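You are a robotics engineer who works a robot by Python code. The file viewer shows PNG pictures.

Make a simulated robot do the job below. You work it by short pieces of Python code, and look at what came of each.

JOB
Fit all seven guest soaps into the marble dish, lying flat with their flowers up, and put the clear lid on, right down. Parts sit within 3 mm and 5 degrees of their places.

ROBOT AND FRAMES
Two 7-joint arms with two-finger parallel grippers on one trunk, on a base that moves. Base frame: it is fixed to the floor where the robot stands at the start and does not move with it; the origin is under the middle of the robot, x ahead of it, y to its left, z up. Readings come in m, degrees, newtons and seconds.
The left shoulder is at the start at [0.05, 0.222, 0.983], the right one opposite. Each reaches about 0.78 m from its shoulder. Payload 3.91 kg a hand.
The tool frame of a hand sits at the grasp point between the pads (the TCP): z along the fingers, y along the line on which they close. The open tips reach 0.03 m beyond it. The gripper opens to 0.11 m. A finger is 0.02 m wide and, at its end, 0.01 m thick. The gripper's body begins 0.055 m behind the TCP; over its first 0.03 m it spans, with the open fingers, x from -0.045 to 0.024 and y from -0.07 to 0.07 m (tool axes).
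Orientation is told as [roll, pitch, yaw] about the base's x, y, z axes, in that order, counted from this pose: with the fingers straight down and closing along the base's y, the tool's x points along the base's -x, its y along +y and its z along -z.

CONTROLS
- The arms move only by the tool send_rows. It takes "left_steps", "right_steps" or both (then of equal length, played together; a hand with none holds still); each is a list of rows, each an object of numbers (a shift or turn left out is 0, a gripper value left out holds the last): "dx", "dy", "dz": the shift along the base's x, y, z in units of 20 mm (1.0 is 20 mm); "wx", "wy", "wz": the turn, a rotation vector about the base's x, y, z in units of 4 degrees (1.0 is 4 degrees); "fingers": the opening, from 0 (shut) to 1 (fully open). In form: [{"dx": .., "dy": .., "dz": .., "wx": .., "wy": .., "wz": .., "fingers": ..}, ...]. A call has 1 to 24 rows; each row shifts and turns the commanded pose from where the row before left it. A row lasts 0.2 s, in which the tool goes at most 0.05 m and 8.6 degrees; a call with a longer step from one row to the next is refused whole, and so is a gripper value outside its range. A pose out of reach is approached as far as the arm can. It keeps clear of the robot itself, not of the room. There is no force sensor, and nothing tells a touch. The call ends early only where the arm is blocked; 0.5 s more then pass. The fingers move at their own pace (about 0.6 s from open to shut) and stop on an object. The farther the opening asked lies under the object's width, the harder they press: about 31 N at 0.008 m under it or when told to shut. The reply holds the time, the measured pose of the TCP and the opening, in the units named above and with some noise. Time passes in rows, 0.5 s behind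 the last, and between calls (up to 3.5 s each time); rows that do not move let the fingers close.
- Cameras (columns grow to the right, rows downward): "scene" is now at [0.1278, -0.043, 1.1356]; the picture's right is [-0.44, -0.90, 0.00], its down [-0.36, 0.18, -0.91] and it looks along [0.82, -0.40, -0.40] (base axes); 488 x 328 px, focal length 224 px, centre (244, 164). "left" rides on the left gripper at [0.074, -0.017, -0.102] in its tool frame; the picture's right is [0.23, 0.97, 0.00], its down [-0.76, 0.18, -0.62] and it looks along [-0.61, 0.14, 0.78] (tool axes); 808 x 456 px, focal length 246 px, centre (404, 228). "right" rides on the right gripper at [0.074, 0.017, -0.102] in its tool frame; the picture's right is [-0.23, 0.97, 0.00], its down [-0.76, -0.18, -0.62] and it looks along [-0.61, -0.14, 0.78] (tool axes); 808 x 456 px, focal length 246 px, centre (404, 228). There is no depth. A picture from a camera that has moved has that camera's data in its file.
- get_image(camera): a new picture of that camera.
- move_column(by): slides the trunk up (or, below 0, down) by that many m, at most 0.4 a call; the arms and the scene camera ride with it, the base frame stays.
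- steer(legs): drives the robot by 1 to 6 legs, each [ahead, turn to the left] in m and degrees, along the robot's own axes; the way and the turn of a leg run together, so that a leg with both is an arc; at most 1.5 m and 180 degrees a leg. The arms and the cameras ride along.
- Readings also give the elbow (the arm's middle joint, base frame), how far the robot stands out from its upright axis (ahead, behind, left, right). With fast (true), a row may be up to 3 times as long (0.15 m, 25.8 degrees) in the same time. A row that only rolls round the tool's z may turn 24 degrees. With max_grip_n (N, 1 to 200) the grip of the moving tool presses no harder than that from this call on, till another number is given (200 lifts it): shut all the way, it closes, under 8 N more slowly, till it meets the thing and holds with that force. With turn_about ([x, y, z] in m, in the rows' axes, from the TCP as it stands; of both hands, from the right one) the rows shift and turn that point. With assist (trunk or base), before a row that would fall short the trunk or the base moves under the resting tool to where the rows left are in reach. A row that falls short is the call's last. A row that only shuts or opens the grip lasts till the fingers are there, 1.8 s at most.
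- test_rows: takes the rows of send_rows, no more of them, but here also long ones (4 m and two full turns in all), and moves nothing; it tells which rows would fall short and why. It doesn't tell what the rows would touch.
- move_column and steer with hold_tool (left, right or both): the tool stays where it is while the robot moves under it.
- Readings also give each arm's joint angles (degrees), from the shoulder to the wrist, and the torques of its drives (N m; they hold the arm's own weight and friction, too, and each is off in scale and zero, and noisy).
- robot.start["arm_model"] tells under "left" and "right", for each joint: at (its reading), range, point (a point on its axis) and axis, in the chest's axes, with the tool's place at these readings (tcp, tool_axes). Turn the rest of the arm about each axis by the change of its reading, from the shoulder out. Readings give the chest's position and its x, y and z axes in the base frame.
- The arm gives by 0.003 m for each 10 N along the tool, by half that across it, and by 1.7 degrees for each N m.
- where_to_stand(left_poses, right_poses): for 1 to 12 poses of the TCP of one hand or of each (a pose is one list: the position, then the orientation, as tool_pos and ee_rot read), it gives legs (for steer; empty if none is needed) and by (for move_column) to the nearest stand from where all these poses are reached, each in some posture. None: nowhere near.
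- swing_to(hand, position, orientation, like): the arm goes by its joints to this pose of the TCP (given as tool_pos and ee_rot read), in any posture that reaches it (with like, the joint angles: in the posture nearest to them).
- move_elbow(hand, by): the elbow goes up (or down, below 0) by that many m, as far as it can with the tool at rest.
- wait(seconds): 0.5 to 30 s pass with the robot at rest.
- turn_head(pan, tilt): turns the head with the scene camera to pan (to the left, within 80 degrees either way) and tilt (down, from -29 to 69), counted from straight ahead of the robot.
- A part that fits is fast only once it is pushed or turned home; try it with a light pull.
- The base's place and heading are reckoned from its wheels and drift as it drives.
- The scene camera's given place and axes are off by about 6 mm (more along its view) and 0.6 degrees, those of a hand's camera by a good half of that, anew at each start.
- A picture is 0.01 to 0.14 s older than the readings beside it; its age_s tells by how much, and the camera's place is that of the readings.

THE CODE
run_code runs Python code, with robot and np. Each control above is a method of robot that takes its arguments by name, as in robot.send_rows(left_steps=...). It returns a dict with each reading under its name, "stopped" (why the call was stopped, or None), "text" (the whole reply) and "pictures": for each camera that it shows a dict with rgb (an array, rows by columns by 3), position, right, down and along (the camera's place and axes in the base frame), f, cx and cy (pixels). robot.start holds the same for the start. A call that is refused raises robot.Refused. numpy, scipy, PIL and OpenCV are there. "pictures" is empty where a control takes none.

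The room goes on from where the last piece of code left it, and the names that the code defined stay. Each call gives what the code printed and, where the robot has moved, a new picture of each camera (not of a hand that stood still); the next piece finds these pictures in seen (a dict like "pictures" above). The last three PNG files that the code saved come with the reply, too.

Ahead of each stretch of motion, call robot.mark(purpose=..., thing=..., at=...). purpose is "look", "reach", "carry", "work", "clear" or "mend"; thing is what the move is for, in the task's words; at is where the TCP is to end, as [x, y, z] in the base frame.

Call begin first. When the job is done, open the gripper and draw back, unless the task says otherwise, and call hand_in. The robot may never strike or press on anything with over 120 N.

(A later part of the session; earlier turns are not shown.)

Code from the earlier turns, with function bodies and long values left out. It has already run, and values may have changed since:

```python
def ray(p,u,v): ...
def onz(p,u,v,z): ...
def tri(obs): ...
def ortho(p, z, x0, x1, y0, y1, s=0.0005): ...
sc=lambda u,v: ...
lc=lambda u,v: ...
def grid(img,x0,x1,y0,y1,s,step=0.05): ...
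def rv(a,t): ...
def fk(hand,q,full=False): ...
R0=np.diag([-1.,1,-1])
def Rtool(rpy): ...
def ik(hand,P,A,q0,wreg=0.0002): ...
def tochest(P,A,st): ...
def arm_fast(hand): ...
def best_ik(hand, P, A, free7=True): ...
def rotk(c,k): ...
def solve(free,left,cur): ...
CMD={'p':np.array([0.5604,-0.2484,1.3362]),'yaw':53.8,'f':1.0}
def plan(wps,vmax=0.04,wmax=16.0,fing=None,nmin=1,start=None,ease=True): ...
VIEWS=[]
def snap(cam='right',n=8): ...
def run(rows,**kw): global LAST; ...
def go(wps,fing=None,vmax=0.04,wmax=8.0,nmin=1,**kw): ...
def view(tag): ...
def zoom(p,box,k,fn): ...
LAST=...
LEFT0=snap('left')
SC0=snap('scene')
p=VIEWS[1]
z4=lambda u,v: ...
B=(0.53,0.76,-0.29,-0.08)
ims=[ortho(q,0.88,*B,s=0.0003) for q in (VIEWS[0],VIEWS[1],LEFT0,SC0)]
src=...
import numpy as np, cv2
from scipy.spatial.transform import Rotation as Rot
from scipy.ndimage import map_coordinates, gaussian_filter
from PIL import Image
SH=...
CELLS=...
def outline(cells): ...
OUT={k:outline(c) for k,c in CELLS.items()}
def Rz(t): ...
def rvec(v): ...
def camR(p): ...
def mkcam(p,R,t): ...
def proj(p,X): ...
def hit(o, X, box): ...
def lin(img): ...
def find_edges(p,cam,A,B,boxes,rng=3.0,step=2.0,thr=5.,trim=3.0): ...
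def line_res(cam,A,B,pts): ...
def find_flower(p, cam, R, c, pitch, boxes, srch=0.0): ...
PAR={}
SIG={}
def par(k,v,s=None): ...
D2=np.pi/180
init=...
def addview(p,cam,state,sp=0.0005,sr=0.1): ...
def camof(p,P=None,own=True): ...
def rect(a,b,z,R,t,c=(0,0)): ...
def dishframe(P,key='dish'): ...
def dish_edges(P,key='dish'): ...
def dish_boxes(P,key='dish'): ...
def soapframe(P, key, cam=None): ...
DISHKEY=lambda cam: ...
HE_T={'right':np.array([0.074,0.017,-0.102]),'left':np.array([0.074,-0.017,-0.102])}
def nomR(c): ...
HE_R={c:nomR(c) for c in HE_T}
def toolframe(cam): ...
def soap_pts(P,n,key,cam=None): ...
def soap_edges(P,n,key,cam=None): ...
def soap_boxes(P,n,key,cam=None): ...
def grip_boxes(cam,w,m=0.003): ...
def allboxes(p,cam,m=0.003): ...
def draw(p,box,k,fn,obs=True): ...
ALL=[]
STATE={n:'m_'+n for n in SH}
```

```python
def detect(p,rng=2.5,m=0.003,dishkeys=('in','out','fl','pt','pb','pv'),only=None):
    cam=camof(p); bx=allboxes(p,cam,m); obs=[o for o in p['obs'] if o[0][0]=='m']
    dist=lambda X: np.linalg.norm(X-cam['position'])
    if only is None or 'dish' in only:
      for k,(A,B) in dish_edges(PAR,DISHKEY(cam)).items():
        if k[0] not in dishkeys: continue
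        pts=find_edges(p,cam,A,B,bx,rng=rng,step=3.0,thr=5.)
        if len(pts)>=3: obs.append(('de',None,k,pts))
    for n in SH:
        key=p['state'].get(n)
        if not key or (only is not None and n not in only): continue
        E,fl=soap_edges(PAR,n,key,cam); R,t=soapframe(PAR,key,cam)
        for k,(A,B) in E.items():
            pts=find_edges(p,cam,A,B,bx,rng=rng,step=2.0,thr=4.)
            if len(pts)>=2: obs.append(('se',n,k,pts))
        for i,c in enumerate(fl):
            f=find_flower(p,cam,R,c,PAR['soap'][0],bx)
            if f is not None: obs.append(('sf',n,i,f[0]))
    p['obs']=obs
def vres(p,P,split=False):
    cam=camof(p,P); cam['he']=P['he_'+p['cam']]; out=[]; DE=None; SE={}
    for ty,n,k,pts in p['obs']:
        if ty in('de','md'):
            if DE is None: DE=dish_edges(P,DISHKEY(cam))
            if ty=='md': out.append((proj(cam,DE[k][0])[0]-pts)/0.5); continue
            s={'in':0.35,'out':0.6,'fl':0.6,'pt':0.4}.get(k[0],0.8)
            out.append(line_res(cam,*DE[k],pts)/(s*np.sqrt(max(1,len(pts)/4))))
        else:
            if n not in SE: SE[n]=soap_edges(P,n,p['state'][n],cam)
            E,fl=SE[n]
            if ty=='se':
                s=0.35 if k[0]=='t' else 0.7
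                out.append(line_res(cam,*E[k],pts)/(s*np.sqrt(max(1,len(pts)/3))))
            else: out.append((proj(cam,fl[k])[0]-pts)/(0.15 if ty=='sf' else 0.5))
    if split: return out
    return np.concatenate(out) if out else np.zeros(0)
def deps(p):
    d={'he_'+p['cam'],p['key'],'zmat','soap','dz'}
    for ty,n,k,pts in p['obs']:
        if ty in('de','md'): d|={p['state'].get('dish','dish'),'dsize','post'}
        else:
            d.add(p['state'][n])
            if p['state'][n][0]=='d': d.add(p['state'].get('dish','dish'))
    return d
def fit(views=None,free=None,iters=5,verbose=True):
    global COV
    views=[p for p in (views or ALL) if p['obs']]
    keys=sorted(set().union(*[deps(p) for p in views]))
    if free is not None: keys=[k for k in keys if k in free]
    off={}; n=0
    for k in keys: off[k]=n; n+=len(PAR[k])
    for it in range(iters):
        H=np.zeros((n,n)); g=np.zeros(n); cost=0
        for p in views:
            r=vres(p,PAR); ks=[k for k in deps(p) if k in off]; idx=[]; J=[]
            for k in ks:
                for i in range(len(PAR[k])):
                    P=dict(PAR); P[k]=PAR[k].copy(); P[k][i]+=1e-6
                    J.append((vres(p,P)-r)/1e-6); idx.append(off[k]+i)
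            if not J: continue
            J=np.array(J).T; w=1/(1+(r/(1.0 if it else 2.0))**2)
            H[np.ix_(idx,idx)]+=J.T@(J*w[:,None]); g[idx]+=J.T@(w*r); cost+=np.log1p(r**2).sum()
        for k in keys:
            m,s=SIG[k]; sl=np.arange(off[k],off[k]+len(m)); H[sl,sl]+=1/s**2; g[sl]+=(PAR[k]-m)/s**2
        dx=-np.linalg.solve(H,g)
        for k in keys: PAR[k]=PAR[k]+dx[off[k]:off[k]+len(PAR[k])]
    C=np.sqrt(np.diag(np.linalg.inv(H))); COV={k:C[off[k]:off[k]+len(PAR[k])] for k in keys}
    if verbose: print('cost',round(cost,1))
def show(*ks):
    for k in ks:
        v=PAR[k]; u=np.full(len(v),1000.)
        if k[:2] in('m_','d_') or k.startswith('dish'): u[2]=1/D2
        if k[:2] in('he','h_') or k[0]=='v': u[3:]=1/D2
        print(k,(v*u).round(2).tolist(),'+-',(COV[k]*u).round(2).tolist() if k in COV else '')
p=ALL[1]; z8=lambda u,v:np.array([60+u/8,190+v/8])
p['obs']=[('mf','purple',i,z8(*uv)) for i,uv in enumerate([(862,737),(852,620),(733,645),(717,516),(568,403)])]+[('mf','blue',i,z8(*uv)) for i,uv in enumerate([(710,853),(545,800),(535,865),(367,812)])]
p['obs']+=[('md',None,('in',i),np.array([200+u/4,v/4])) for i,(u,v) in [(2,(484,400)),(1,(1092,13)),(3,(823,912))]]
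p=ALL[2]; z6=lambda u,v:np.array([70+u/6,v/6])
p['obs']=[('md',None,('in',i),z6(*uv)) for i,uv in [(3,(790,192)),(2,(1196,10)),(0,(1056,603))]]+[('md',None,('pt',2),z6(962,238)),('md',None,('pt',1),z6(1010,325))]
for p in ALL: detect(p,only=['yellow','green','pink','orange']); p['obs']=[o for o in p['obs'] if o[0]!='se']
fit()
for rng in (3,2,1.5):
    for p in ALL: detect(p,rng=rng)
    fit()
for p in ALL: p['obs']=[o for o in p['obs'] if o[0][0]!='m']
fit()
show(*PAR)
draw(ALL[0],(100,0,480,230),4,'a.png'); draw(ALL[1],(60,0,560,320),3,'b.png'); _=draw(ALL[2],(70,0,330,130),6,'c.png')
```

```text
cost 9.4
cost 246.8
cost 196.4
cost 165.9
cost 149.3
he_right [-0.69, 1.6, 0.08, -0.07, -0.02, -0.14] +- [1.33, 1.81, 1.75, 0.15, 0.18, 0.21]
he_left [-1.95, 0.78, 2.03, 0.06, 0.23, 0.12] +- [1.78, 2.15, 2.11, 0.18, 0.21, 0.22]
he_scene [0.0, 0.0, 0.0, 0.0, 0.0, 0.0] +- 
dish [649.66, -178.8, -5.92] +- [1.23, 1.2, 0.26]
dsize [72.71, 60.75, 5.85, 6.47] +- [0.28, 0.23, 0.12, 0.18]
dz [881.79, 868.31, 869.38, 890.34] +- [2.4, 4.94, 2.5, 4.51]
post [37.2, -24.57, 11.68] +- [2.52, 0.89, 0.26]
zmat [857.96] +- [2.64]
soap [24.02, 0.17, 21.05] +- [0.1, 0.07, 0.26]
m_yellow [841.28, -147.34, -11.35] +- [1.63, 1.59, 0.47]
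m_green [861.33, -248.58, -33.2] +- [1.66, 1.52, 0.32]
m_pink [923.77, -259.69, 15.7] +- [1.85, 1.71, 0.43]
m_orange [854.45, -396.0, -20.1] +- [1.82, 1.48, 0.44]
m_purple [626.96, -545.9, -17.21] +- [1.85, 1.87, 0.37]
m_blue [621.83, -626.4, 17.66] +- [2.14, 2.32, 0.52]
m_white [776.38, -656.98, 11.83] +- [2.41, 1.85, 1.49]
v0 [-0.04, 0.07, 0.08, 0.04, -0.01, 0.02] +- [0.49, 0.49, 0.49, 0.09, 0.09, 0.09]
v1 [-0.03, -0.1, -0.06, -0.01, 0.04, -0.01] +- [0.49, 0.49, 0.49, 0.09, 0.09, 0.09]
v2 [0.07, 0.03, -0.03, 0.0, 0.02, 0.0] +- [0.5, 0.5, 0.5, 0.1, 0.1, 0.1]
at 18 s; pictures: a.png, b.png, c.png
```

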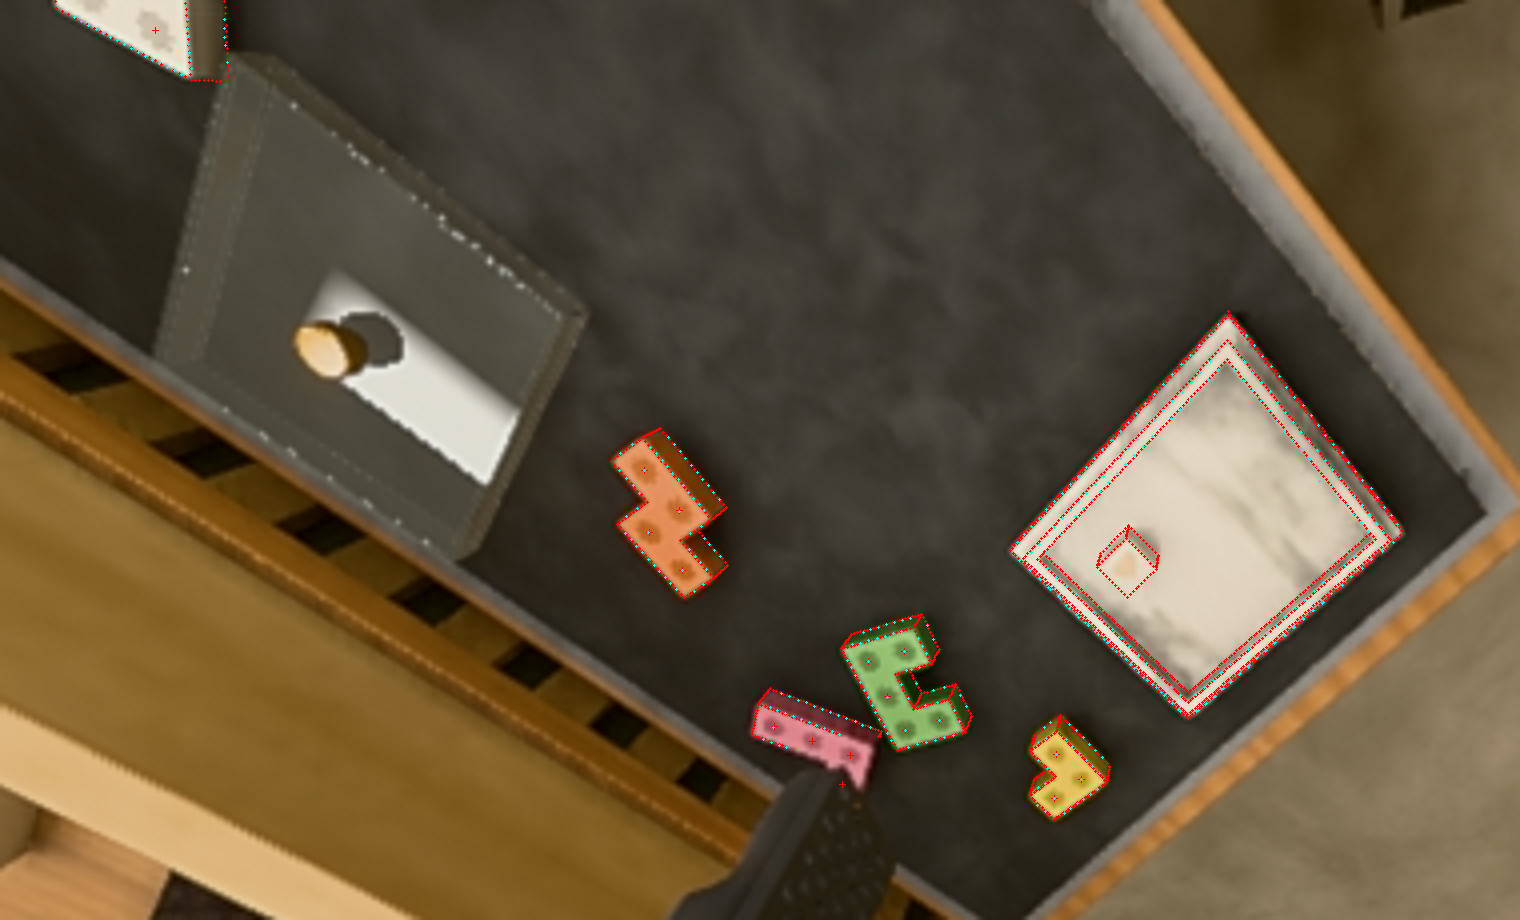

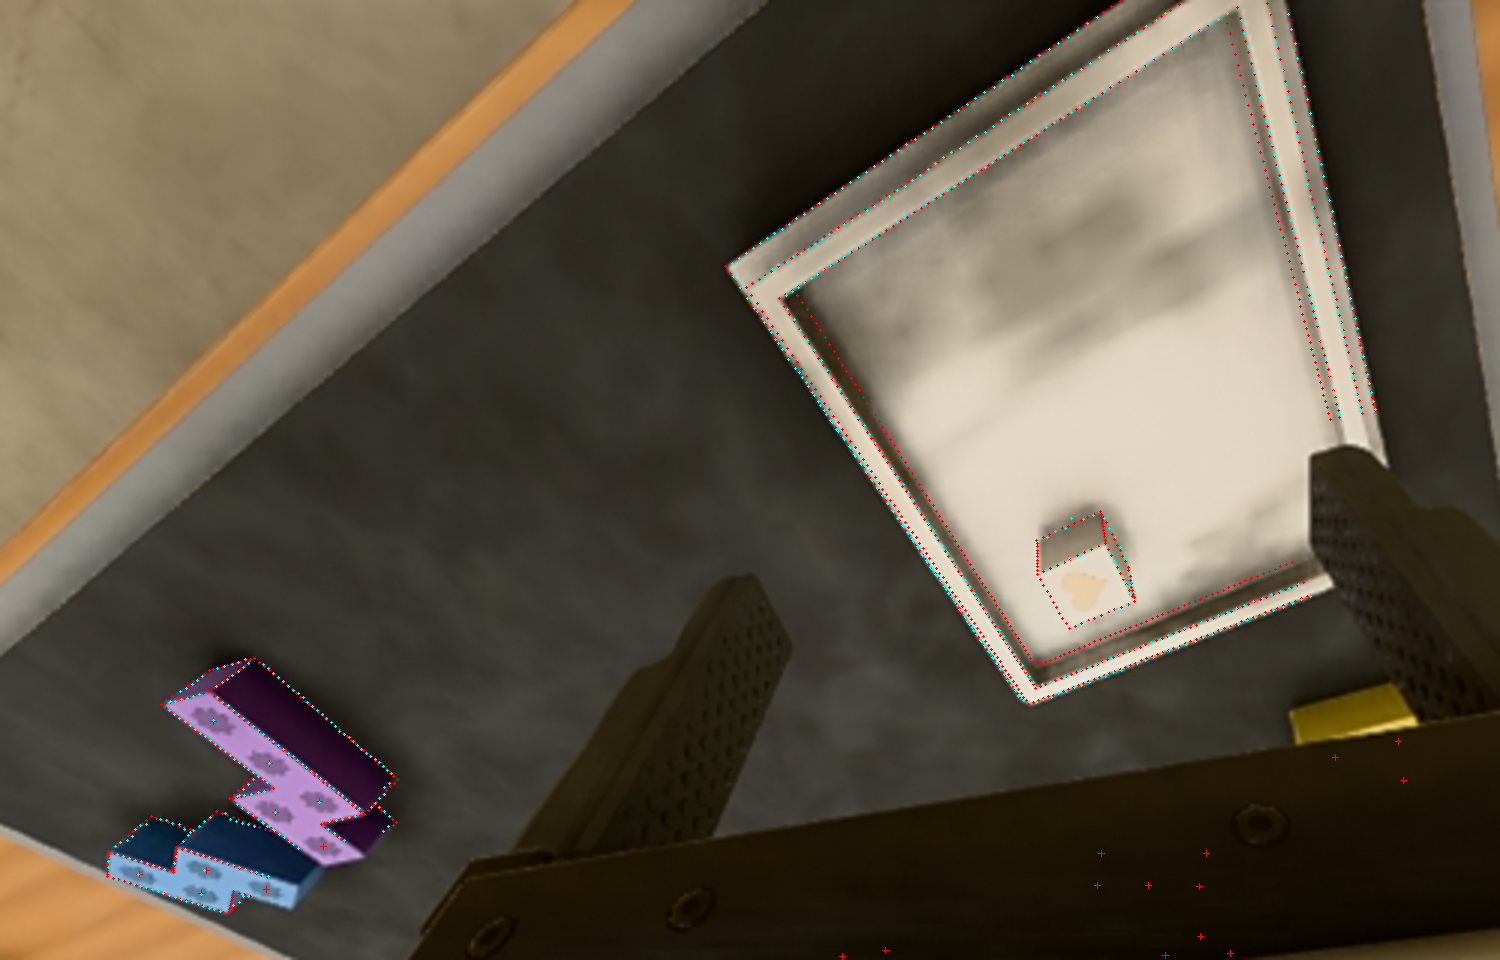

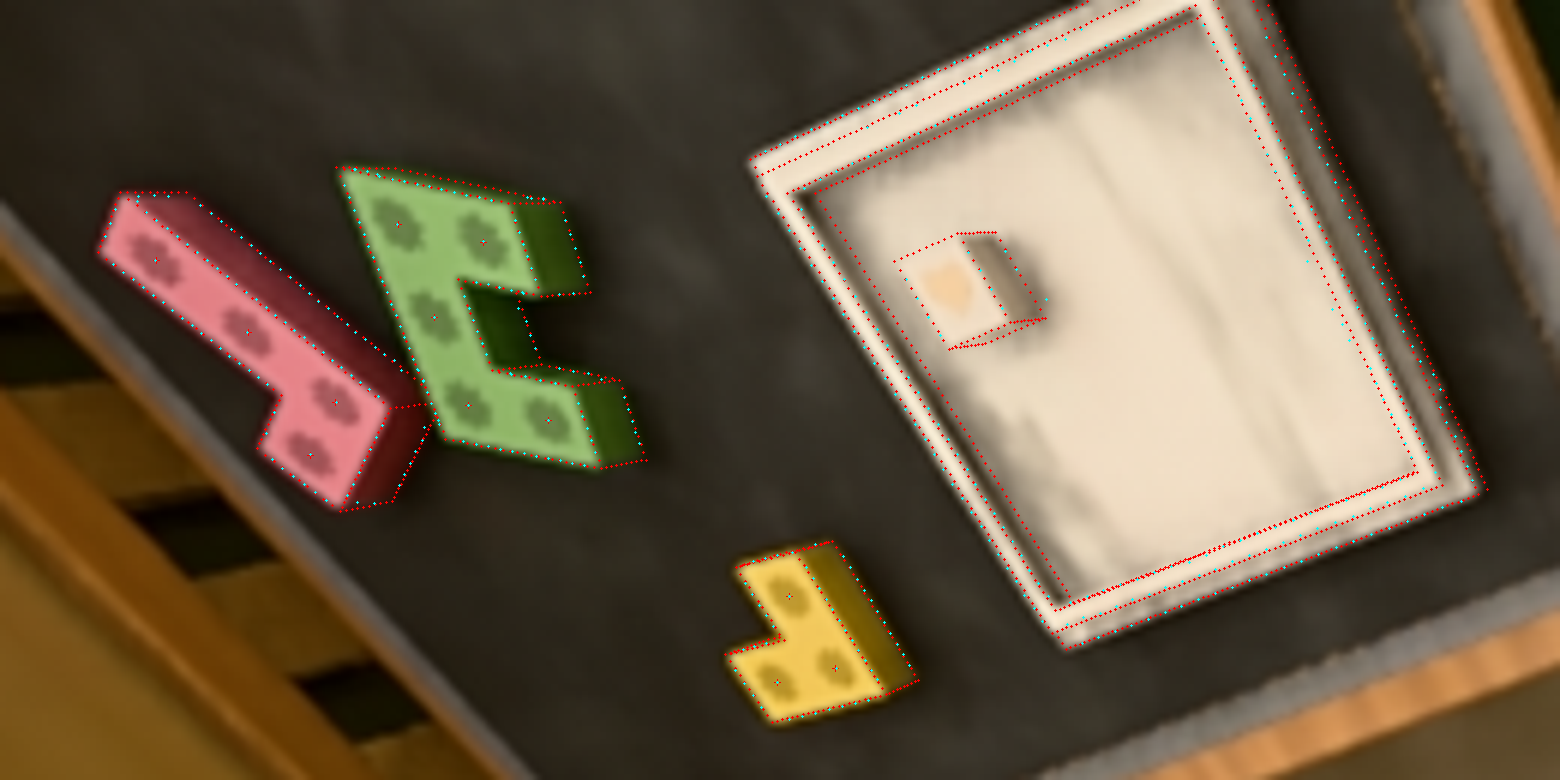

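```python
def gam(p,box,k,g=0.5):
    a=(p['rgbf'][box[1]:box[3],box[0]:box[2]]/255)**g*255
    return np.array(Image.fromarray(a.clip(0,255).astype(np.uint8)).resize(((box[2]-box[0])*k,(box[3]-box[1])*k),Image.BICUBIC))
def drawfing(p,box,k,g=0.5):
    im=gam(p,box,k,g); cam=camof(p); R,t=toolframe(cam); w=p['w']
    for s in (1,-1):
        for z in (-0.03,-0.02,-0.01,0):
            for x in (-0.01,0.01):
                for y in (0,0.01):
                    u=(proj(cam,t+R@np.array([x,s*(w/2+y),z]))[0]-box[:2])*k-0.5
                    cv2.circle(im,tuple(int(round(a)) for a in u),3 if z==-0.03 else 2,(255,0,0) if y==0 else (0,255,255),-1)
    return im
Image.fromarray(np.vstack([np.hstack([drawfing(p,(260,175,340,255),9),drawfing(p,(480,135,560,215),9)]) for p in ALL[:2]])).save('a.png')
```

```text
at 18 s; pictures: a.png
```

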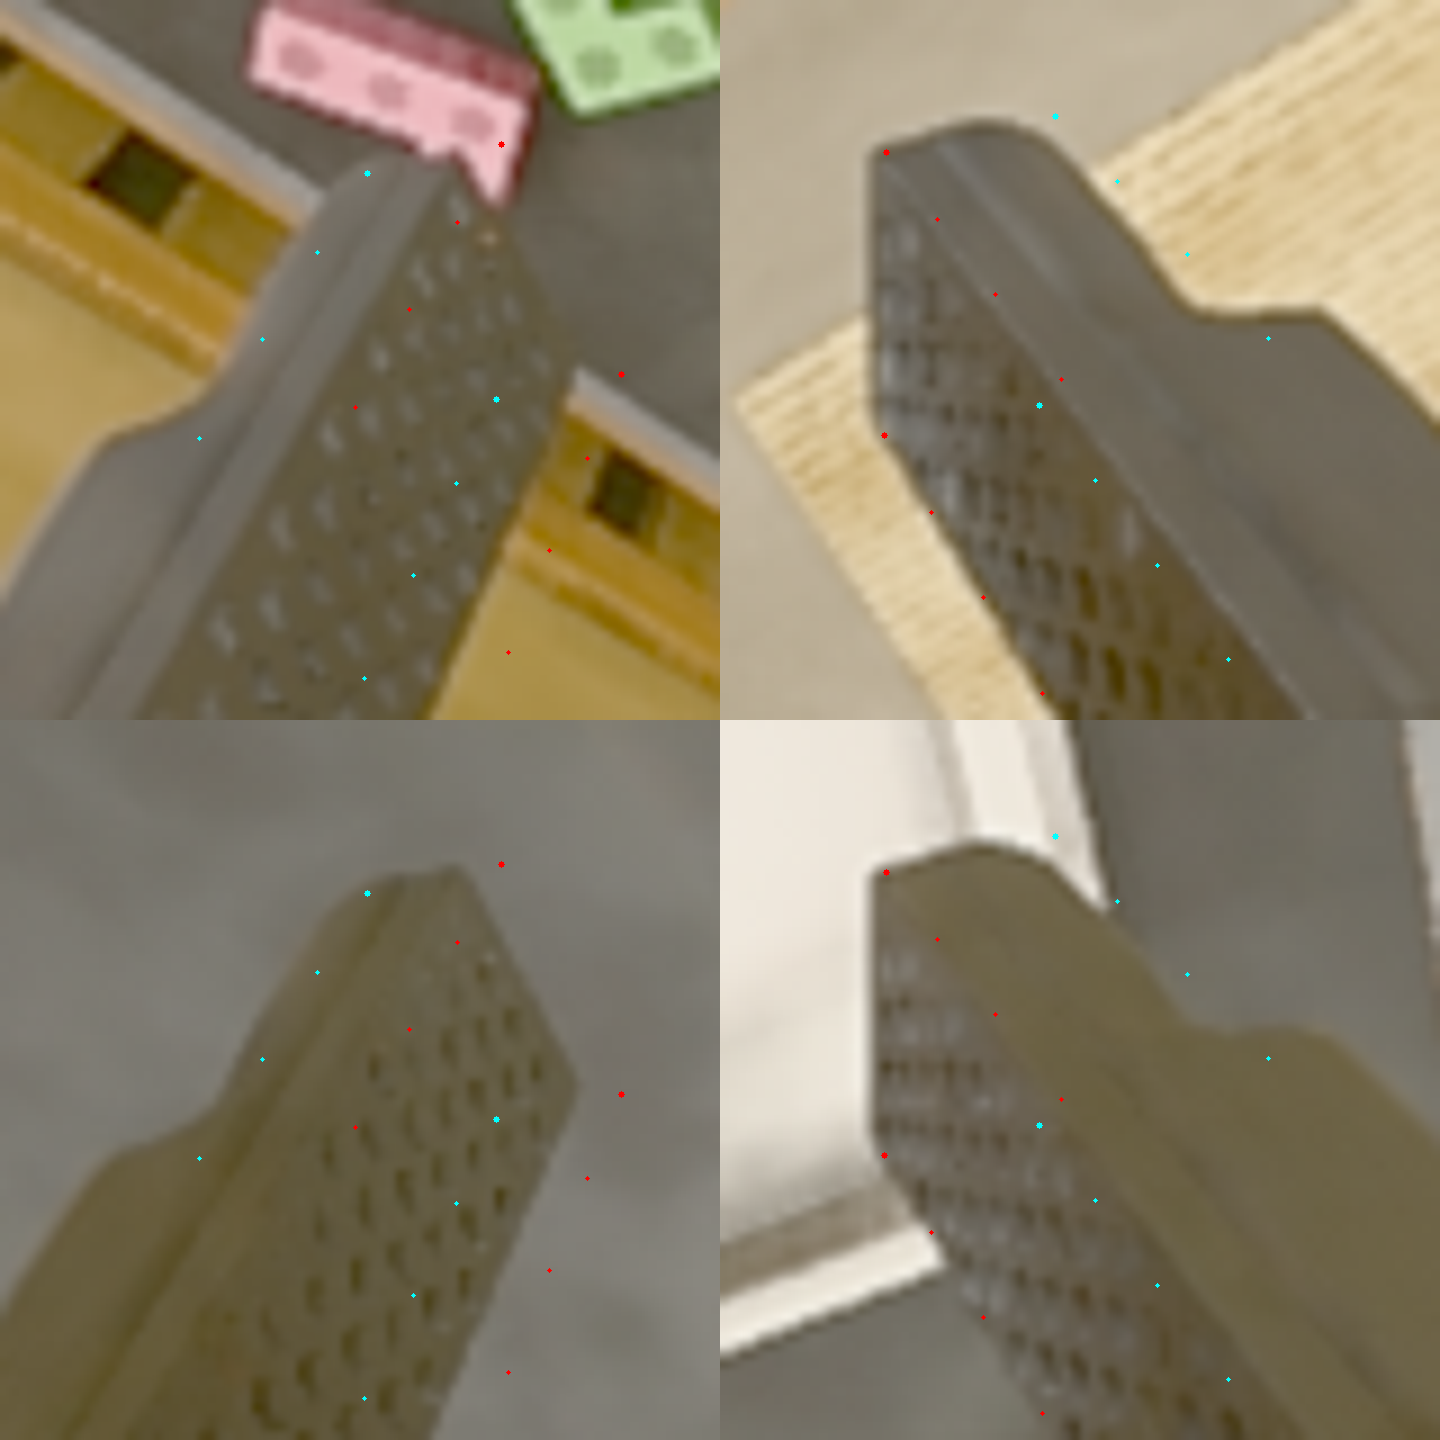

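```python
par('pad',[0.0095],0.0007); par('bias_right',[0.],0.5); par('bias_left',[0.],0.5); par('bias_scene',[0.],0.5)
def contrast(p,cam,A,B,pts):
    a,b=proj(cam,np.array([A,B])); t=(b-a)/np.linalg.norm(b-a); nr=np.array([-t[1],t[0]]); g=p.setdefault('gray',p['rgbf'].mean(2))
    f=lambda G: map_coordinates(g,[G[:,1]-0.5,G[:,0]-0.5],order=1,mode='nearest')
    hi,lo=f(pts+1.5*nr),f(pts-1.5*nr); return (hi-lo)/(hi+lo+1e-6)
def detect(p,rng=2.5,m=0.002,dishkeys=('in','out','fl','pt','pb','pv'),only=None):
    cam=camof(p); bx=allboxes(p,cam,m); obs=[o for o in p['obs'] if o[0][0] in 'mt']
    if only is None or 'dish' in only:
      for k,(A,B) in dish_edges(PAR,DISHKEY(cam)).items():
        if k[0] not in dishkeys: continue
        pts=find_edges(p,cam,A,B,bx,rng=rng,step=3.0,thr=5.)
        if len(pts)>=3: obs.append(('de',None,k,pts,contrast(p,cam,A,B,pts)))
    for n in SH:
        key=p['state'].get(n)
        if not key or (only is not None and n not in only): continue
        E,fl=soap_edges(PAR,n,key,cam); R,t=soapframe(PAR,key,cam)
        for k,(A,B) in E.items():
            if key[0]=='d' and k[0]!='t' and len(p['state'].get('placed',()))>2: continue
            pts=find_edges(p,cam,A,B,bx,rng=rng,step=2.0,thr=4.)
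            if len(pts)>=2: obs.append(('se',n,k,pts,contrast(p,cam,A,B,pts)))
        for i,c in enumerate(fl):
            f=find_flower(p,cam,R,c,PAR['soap'][0],bx)
            if f is not None: obs.append(('sf',n,i,f[0],f[1]))
    p['obs']=obs
def vres(p,P,split=False):
    cam=camof(p,P); cam['he']=P['he_'+p['cam']]; out=[]; DE=None; SE={}; b=P['bias_'+p['cam']][0]
    for o in p['obs']:
        ty,n,k,pts=o[:4]
        if ty=='tip':
            R,t=toolframe(cam); out.append((proj(cam,t+R@np.array([k[0]*P['pad'][0],k[1]*p['w']/2,-0.03]))[0]-pts)/0.6)
        elif ty in('de','md'):
            if DE is None: DE=dish_edges(P,DISHKEY(cam))
            if ty=='md': out.append((proj(cam,DE[k][0])[0]-pts)/0.5); continue
            s={'in':0.3,'out':0.5,'fl':0.5,'pt':0.4}.get(k[0],0.8)
            out.append((line_res(cam,*DE[k],pts)+b*o[4])/(s*np.sqrt(max(1,len(pts)/4))))
        else:
            if n not in SE: SE[n]=soap_edges(P,n,p['state'][n],cam)
            E,fl=SE[n]
            if ty=='se':
                s=0.3 if k[0]=='t' else 0.6
                out.append((line_res(cam,*E[k],pts)+b*o[4])/(s*np.sqrt(max(1,len(pts)/3))))
            else: out.append((proj(cam,fl[k])[0]-pts)/(0.15 if ty=='sf' else 0.5))
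    if split: return out
    return np.concatenate(out) if out else np.zeros(0)
def deps(p):
    d={'he_'+p['cam'],'bias_'+p['cam'],p['key'],'zmat','soap','dz'}
    for o in p['obs']:
        ty,n=o[:2]
        if ty=='tip': d.add('pad')
        elif ty in('de','md'): d|={p['state'].get('dish','dish'),'dsize','post'}
        else:
            d.add(p['state'][n])
            if p['state'][n][0]=='d': d.add(p['state'].get('dish','dish'))
    return d
ALL[1]['obs']=[('tip',None,(-1,-1),np.array([260+459/9,175+143/9])),('tip',None,(1,-1),np.array([260+578/9,175+363/9])),('tip',None,(-1,1),np.array([480+151/9,135+152/9])),('tip',None,(1,1),np.array([480+152/9,135+420/9]))]
cam=camof(ALL[1]); R,t=toolframe(cam)
for o in ALL[1]['obs']: print(o[3],proj(cam,t+R@np.array([o[2][0]*0.0095,o[2][1]*0.055,-0.03]))[0])
for p in ALL: detect(p,rng=1.5)
fit(); 
for p in ALL: detect(p,rng=1.5)
fit(); show(*PAR)
print([ (o[0],(r*0.6).round(2)) for o,r in zip(ALL[1]['obs'],vres(ALL[1],PAR,True)) if o[0]=='tip'])
for p in ALL[:2]:
    R,t=toolframe(camof(p)); print(t.round(4),Rot.from_matrix(R).as_euler('xyz',degrees=True).round(2),p['tool'],p['cmd'])
```

```text
[311.         190.88888889] [315.81206092 191.82601968]
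[324.22222222 215.33333333] [328.49906323 216.08547492]
[496.77777778 151.88888889] [498.76224783 152.78801363]
[496.88888889 181.66666667] [498.5366065 182.6649779]
cost 144.8
cost 154.4
he_right [1.24, 1.48, 2.06, -0.18, -0.07, -0.23] +- [0.48, 0.39, 0.69, 0.12, 0.13, 0.14]
he_left [-1.76, 0.44, 4.06, -0.0, 0.12, 0.03] +- [1.35, 1.79, 1.67, 0.17, 0.18, 0.18]
he_scene [0.0, 0.0, 0.0, 0.0, 0.0, 0.0] +- 
dish [651.58, -177.82, -5.92] +- [0.75, 0.58, 0.18]
dsize [72.79, 60.81, 5.46, 6.26] +- [0.23, 0.19, 0.11, 0.15]
dz [880.91, 867.68, 868.35, 889.93] +- [1.17, 4.94, 1.29, 4.38]
post [36.82, -24.32, 11.51] +- [2.53, 0.9, 0.26]
zmat [857.34] +- [1.57]
soap [24.03, 0.9, 21.38] +- [0.08, 0.11, 0.24]
m_yellow [842.87, -146.27, -11.45] +- [1.2, 0.92, 0.43]
m_green [863.02, -247.44, -33.24] +- [1.25, 0.92, 0.27]
m_pink [925.5, -258.59, 15.77] +- [1.42, 1.09, 0.38]
m_orange [856.27, -394.84, -20.18] +- [1.36, 1.01, 0.39]
m_purple [629.03, -543.39, -17.23] +- [1.3, 1.76, 0.29]
m_blue [623.55, -623.82, 18.38] +- [1.53, 2.26, 0.47]
m_white [778.2, -655.57, 11.92] +- [1.75, 1.52, 1.21]
v0 [0.15, -0.18, 0.07, -0.04, -0.07, -0.01] +- [0.47, 0.48, 0.49, 0.08, 0.08, 0.08]
v1 [-0.24, 0.12, 0.02, 0.05, 0.02, -0.01] +- [0.48, 0.48, 0.49, 0.09, 0.09, 0.09]
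v2 [0.08, 0.05, -0.08, 0.0, 0.01, 0.0] +- [0.49, 0.5, 0.5, 0.1, 0.1, 0.1]
pad [9.37] +- [0.2]
bias_right [600.13] +- [77.44]
bias_left [604.86] +- [96.27]
bias_scene [0.0] +- 
[('tip', array([1.1 , 0.19])), ('tip', array([0.81, 0.02])), ('tip', array([-0.02, -0.1 ])), ('tip', array([-0.23,  0.1 ]))]
[ 0.5607 -0.2469  1.3367] [-2.000e-02  3.000e-02  5.395e+01] (array([ 0.5604, -0.2483,  1.3362]), array([-0.1,  0. , 53.8])) (array([ 0.5604, -0.2484,  1.3362]), 53.8)
[ 0.6346 -0.1934  0.9895] [ -0.1   -0.2  -19.98] (array([ 0.6329, -0.1949,  0.9897]), array([ -0.1,  -0.3, -20.1])) (array([ 0.635, -0.195,  0.99 ]), np.float64(-20.0))
at 18 s; pictures: none, as the robot has not moved
```

```python
GR={ # grasp centre in piece cells, hand yaw minus piece yaw
 'yellow':((-1,-0.5),0)}
def wrap(a,near): return a+360*np.round((near-a)/360)
def grasp_pose(n,depth=0.008,near=None):
    c,dy=GR[n]; R,t=soapframe(PAR,'m_'+n); pi,ins,h=PAR['soap']
    X=t+R@np.array([c[0]*pi,c[1]*pi,h+0.03-depth])
    return X,wrap(PAR['m_'+n][2]/D2+dy,CMD['yaw'] if near is None else near)
def toolnow(p):
    R,t=toolframe(camof(p)); e=Rot.from_matrix(R).as_euler('xyz',degrees=True); return t,wrap(e[2],p['cmd'][1]),e
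def look(tag,rngs=(5,3,1.5),full=True,extra=()):
    p=view(tag); addview(p,'right',STATE)
    own={p['key']}|set(extra)
    for rng in rngs:
        detect(p,rng=rng); fit([p],free=own,iters=3,verbose=False)
    if full:
        fit(iters=3,verbose=False); detect(p,rng=1.5); fit(iters=2)
    t,y,e=toolnow(p); print(tag,'tool',t.round(4),e.round(2),'minus cmd',((t-CMD['p'])*1000).round(2),round(y-CMD['yaw'],2),'nobs',len(p['obs'])); show(p['key'])
    return p
X,yaw=grasp_pose('yellow'); print(X,yaw)
robot.mark(purpose="reach",thing="yellow guest soap",at=X.round(4).tolist())
go([(X[0],X[1],X[2]+0.032,yaw)],fing=0.58)
p=look('y_pre',extra=['m_yellow'])
show('he_right','soap','zmat','m_yellow','bias_right')
_=draw(p,(200,0,600,260),4,'a.png')
```

```text
[ 0.81692572 -0.15328403  0.90072401] -11.445416184449286
t 20.1 cmd [ 0.8169 -0.1533  0.9327] -11.45 | read [0.8181, -0.1537, 0.9354] [0.0, 0.2, -11.4] w 0.0634 q [-61.8, 129.2, 25.7, 70.3, -54.8, 60.3, -115.1] tq [8.67, 4.94, 4.05, -3.75, 0.08, -0.09, 0.04] elb [0.6514, -0.352, 1.2583] chest [0.1574, -0.2719, 1.1824]
cost 210.0
y_pre tool [ 0.818  -0.1518  0.9351] [  0.04   0.3  -11.25] minus cmd [1.03 1.51 2.39] 0.19 nobs 44
v3 [0.4, -0.03, -0.29, -0.0, -0.04, 0.02] +- [0.43, 0.42, 0.41, 0.07, 0.08, 0.07]
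he_right [1.1, 1.51, 2.48, -0.14, 0.03, -0.24] +- [0.33, 0.31, 0.52, 0.09, 0.1, 0.11]
soap [23.98, 0.85, 21.12] +- [0.06, 0.06, 0.16]
zmat [857.71] +- [0.86]
m_yellow [841.92, -145.79, -11.34] +- [0.62, 0.51, 0.21]
bias_right [529.2] +- [63.47]
at 20 s; pictures: scene, right, a.png
```

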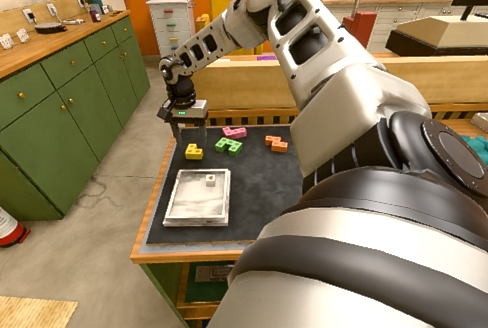

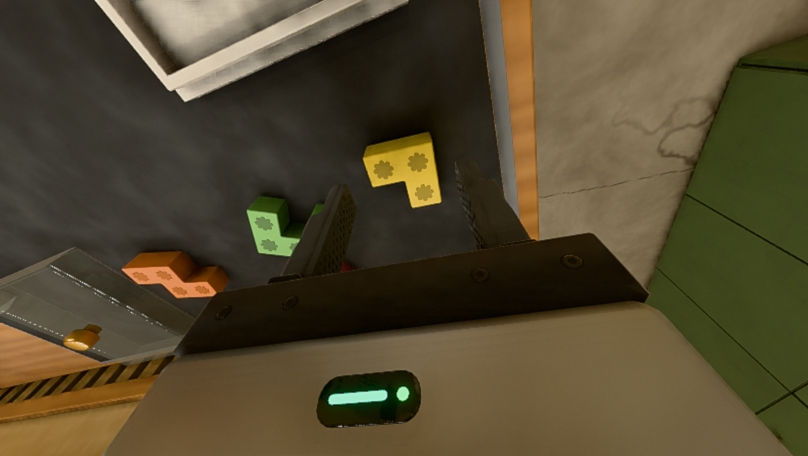

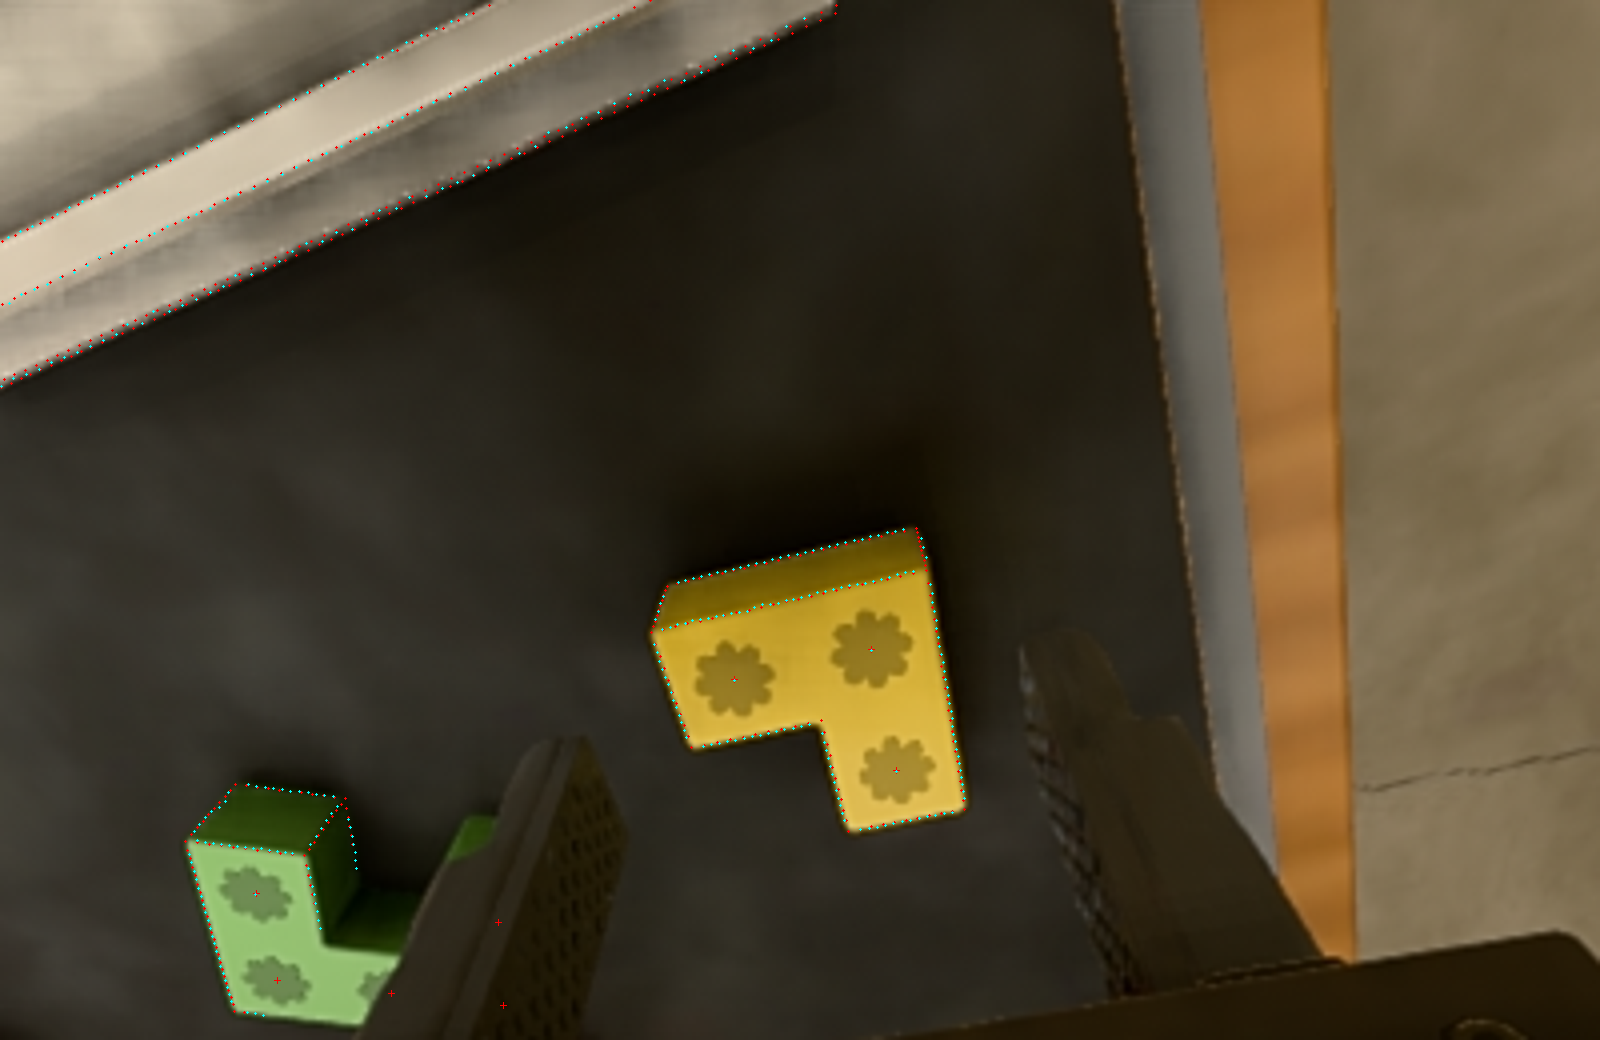

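```python
q=snap(); print(q['position'],p['position'],q['along'],p['along'],np.abs(q['rgbf']-p['rgbf']).mean())
Image.fromarray(np.hstack([drawfing(p,(300,165,380,245),9,0.4),drawfing(p,(435,140,515,220),9,0.4)])).save('a.png')
show('dz','dsize','post','dish')
```

```text
[ 0.7488 -0.1208  1.0378] [ 0.7488 -0.1208  1.0378] [ 0.5635 -0.2572 -0.7851] [ 0.5635 -0.2572 -0.7851] 0.9654941
dz [881.88, 868.02, 869.32, 890.24] +- [0.75, 4.91, 0.81, 4.35]
dsize [72.42, 60.52, 5.49, 6.41] +- [0.14, 0.13, 0.08, 0.1]
post [37.0, -24.36, 11.5] +- [2.51, 0.89, 0.26]
dish [650.74, -177.55, -5.83] +- [0.48, 0.43, 0.14]
at 20 s; pictures: a.png
```

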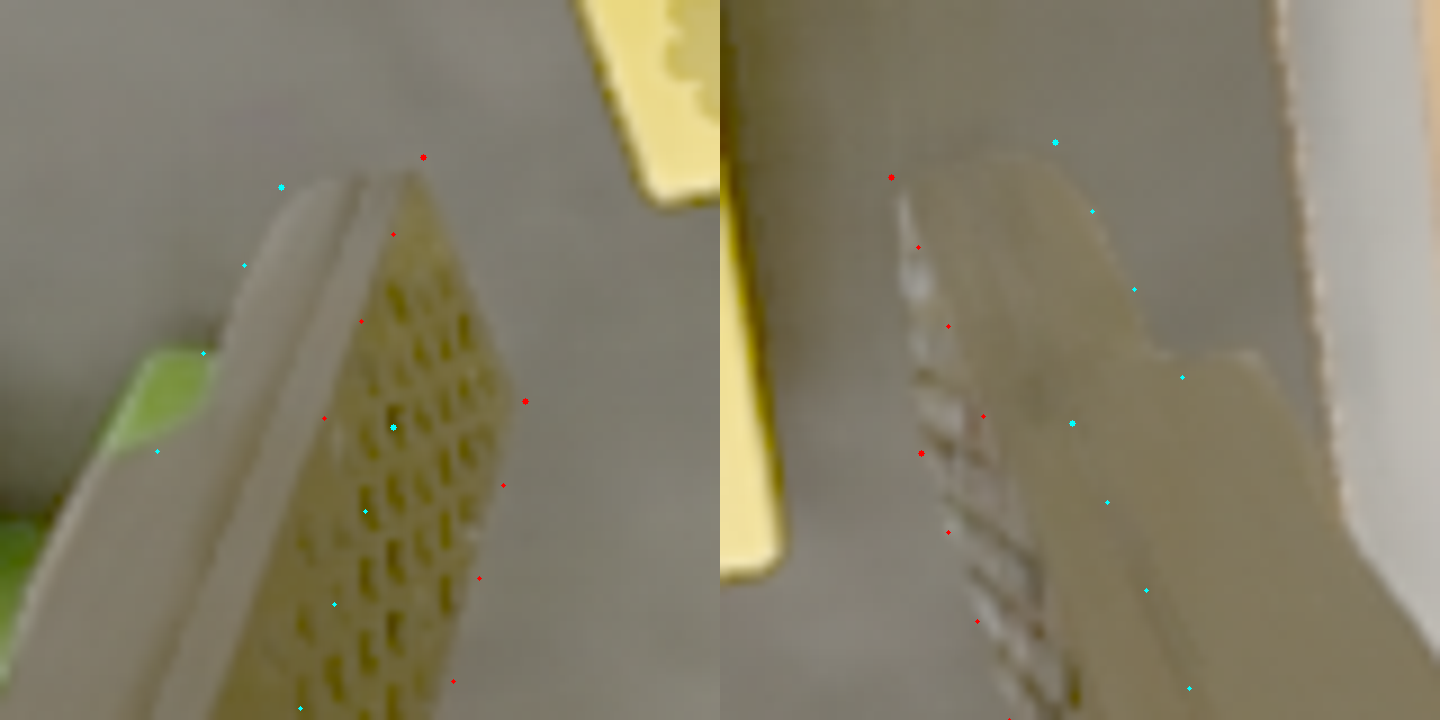

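```python
par('pad',[0.0094,0.0005],0.0007)
_v=vres
import inspect
def vres(p,P,split=False):
    cam=camof(p,P); cam['he']=P['he_'+p['cam']]; out=[]; DE=None; SE={}; b=P['bias_'+p['cam']][0]
    for o in p['obs']:
        ty,n,k,pts=o[:4]
        if ty=='tip':
            R,t=toolframe(cam); out.append((proj(cam,t+R@np.array([k[0]*P['pad'][0],k[1]*(p['w']/2+P['pad'][1]),-0.03]))[0]-pts)/0.5)
        elif ty in('de','md'):
            if DE is None: DE=dish_edges(P,DISHKEY(cam))
            if ty=='md': out.append((proj(cam,DE[k][0])[0]-pts)/0.5); continue
            s={'in':0.3,'out':0.5,'fl':0.6,'pt':0.4}.get(k[0],0.8)
            out.append((line_res(cam,*DE[k],pts)+b*o[4])/(s*np.sqrt(max(1,len(pts)/4))))
        else:
            if n not in SE: SE[n]=soap_edges(P,n,p['state'][n],cam)
            E,fl=SE[n]
            if ty=='se':
                s=0.3 if k[0]=='t' else 0.6
                out.append((line_res(cam,*E[k],pts)+b*o[4])/(s*np.sqrt(max(1,len(pts)/3))))
            else: out.append((proj(cam,fl[k])[0]-pts)/(0.15 if ty=='sf' else 0.5))
    if split: return out
    return np.concatenate(out) if out else np.zeros(0)
p['obs']+=[('tip',None,(-1,-1),np.array([300+415/9,165+172/9])),('tip',None,(1,-1),np.array([300+514/9,165+393/9])),('tip',None,(-1,1),np.array([435+183/9,140+186/9]))]
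fit(); show('he_right','pad','soap','zmat')
X,yaw=grasp_pose('yellow'); t,y,e=toolnow(p); print(X,yaw,t,y)
d=X-t; go([(*(CMD['p']+d),CMD['yaw']+yaw-y)],vmax=0.012)
p=look('y_at',extra=['m_yellow'])
X,yaw=grasp_pose('yellow'); t,y,e=toolnow(p); print('to go',((X-t)*1000).round(2),yaw-y)
_=draw(p,(280,80,560,270),5,'a.png')
```

```text
cost 204.9
he_right [1.08, 1.82, 0.06, -0.18, 0.07, -0.26] +- [0.28, 0.31, 1.0, 0.09, 0.09, 0.1]
pad [9.45, 1.08] +- [0.15, 0.32]
soap [23.97, 0.85, 21.09] +- [0.06, 0.06, 0.16]
zmat [859.93] +- [1.14]
[ 0.81506017 -0.15229665  0.90302593] -11.330579451283969 [ 0.81799031 -0.15181135  0.93513159] -11.265573016662211
t 21.0 cmd [ 0.814  -0.1538  0.9006] -11.51 | read [0.8122, -0.1527, 0.9012] [0.1, 0.1, -11.4] w 0.0634 q [-66.4, 129.9, 25.9, 70.2, -54.7, 55.8, -114.5] tq [8.23, 4.83, 4.24, -4.48, 0.19, -0.05, -0.08] elb [0.6565, -0.3425, 1.2466] chest [0.1574, -0.2719, 1.1824]
cost 241.6
y_at tool [ 0.8139 -0.1515  0.9013] [  0.13   0.19 -11.33] minus cmd [-0.14  2.26  0.66] 0.18 nobs 30
v4 [-0.57, 0.51, 1.06, -0.08, 0.02, 0.01] +- [0.34, 0.32, 0.33, 0.06, 0.07, 0.06]
to go [ 2.01 -1.09  0.37] -0.07843007372789046
at 21 s; pictures: scene, right, a.png
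```

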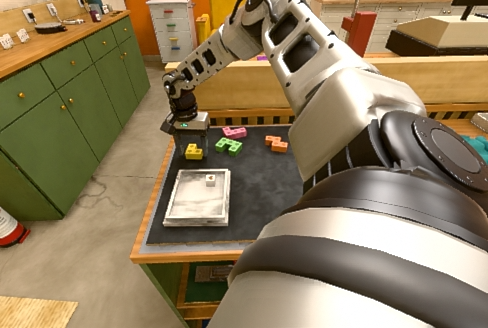

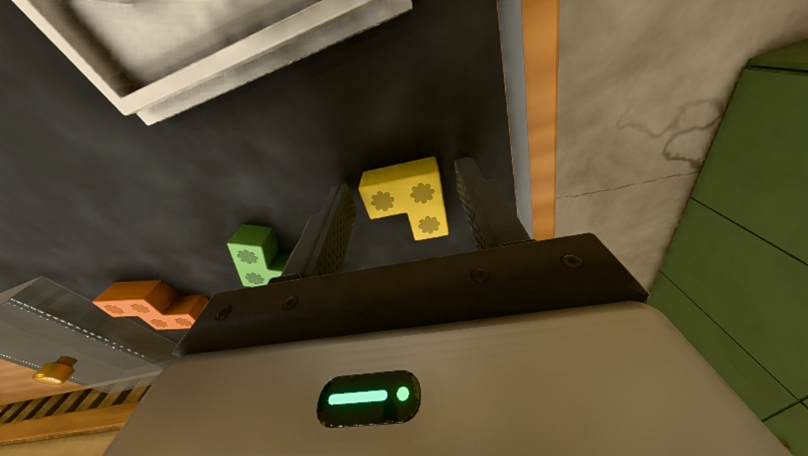

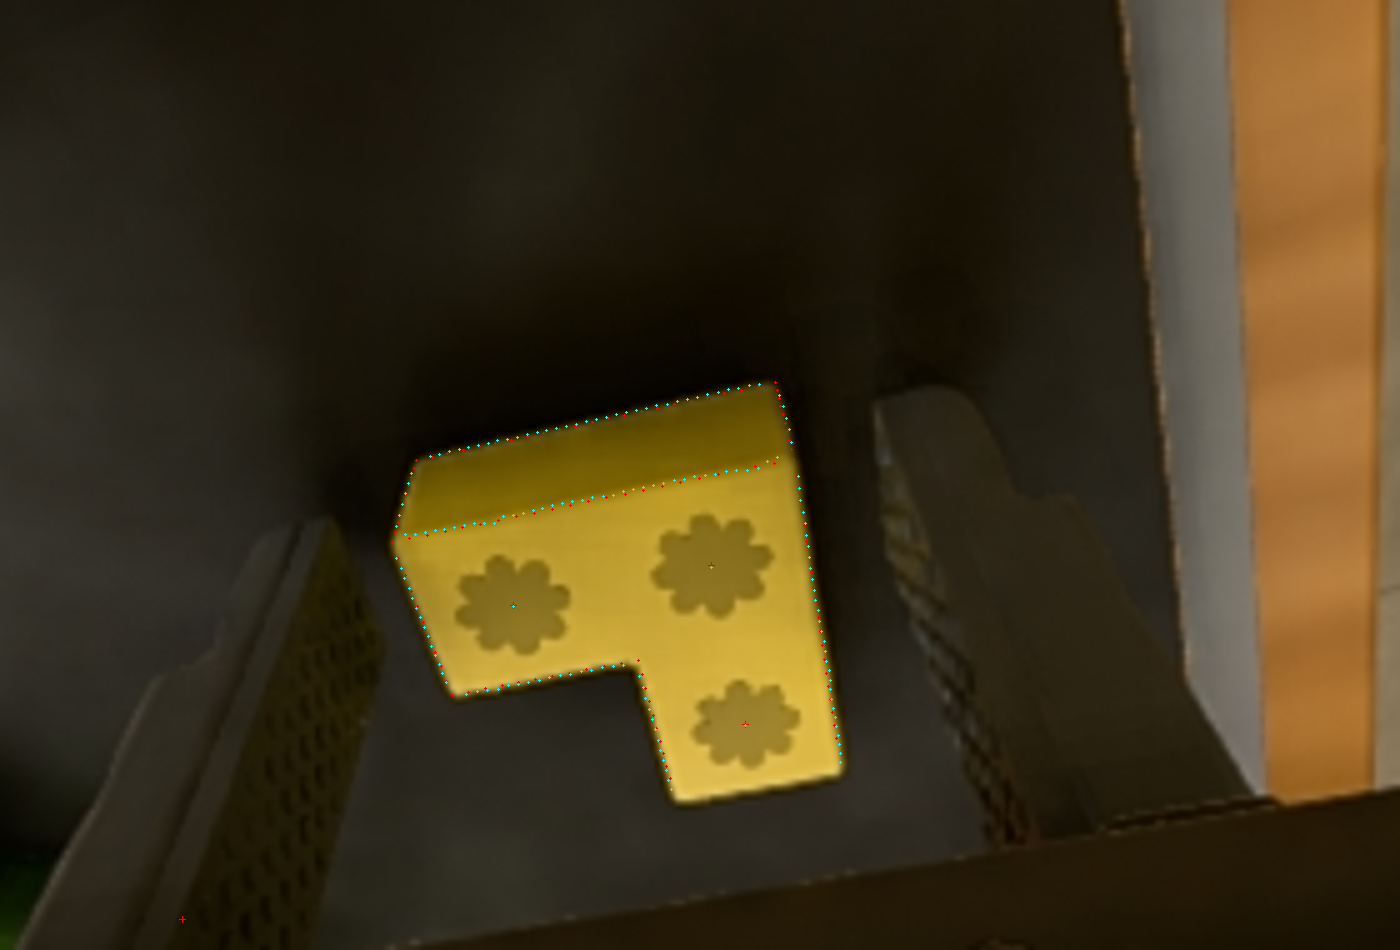

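```python
def sethold(n,p):
    cam=camof(p); R,t=toolframe(cam); Rs,ts=soapframe(PAR,STATE[n],cam); key='h_%s%d'%(n,len(ALL))
    par(key,np.r_[R.T@(ts-t),np.arctan2((R.T@Rs)[1,0],(R.T@Rs)[0,0]),0,0],[0.005]*3+[5*D2,1*D2,1*D2]); STATE[n]=key; return key
def held(n):
    k=STATE[n]; v=PAR[k]; c,dy=GR[n]; R=rvec(np.array([v[4],v[5],0]))@Rz(v[3]); pi,ins,h=PAR['soap']
    X=v[:3]+R@np.array([c[0]*pi,c[1]*pi,h]); print('held',n,'grip centre xy',(X[:2]*1000).round(2),'depth',round((X[2]+0.03)*1000,2),'yaw',round(v[3]/D2+dy,2),'tilt',(v[4:]/D2).round(2),'+-',(COV[k][:3]*1000).round(2),(COV[k][3:]/D2).round(2))
for q in ALL: SIG[q['key']]=(np.zeros(6),np.array([0.0008]*3+[0.1*D2]*3))
key=sethold('yellow',p)
r=run([{'fingers':0.0}],max_grip_n=20)
p=look('y_grip',extra=[key]); held('yellow')
_=draw(p,(280,80,560,270),5,'a.png')
Image.fromarray(np.hstack([drawfing(p,(315,165,395,245),9,0.4),drawfing(p,(415,140,495,220),9,0.4)])).save('b.png')
```

```text
t 21.9 cmd [ 0.814  -0.1538  0.9006] -11.51 | read [0.8121, -0.1526, 0.9012] [0.1, 0.1, -11.4] w 0.0464 q [-66.4, 129.9, 25.9, 70.2, -54.7, 55.7, -114.5] tq [8.59, 4.83, 3.94, -3.89, 0.17, 0.01, -0.05] elb [0.6565, -0.3425, 1.2466] chest [0.1574, -0.2719, 1.1824]
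cost 275.6
y_grip tool [ 0.8142 -0.1516  0.9009] [  0.19   0.16 -11.33] minus cmd [0.19 2.16 0.27] 0.18 nobs 26
v5 [-0.31, 0.3, 0.55, -0.04, 0.0, 0.01] +- [0.36, 0.36, 0.38, 0.06, 0.07, 0.06]
held yellow grip centre xy [ 1.63 -0.02] depth 9.38 yaw -0.21 tilt [ 0.54 -0.8 ] +- [0.66 0.39 1.14] [0.33 0.72 0.52]
at 22 s; pictures: scene, right, a.png, b.png
```

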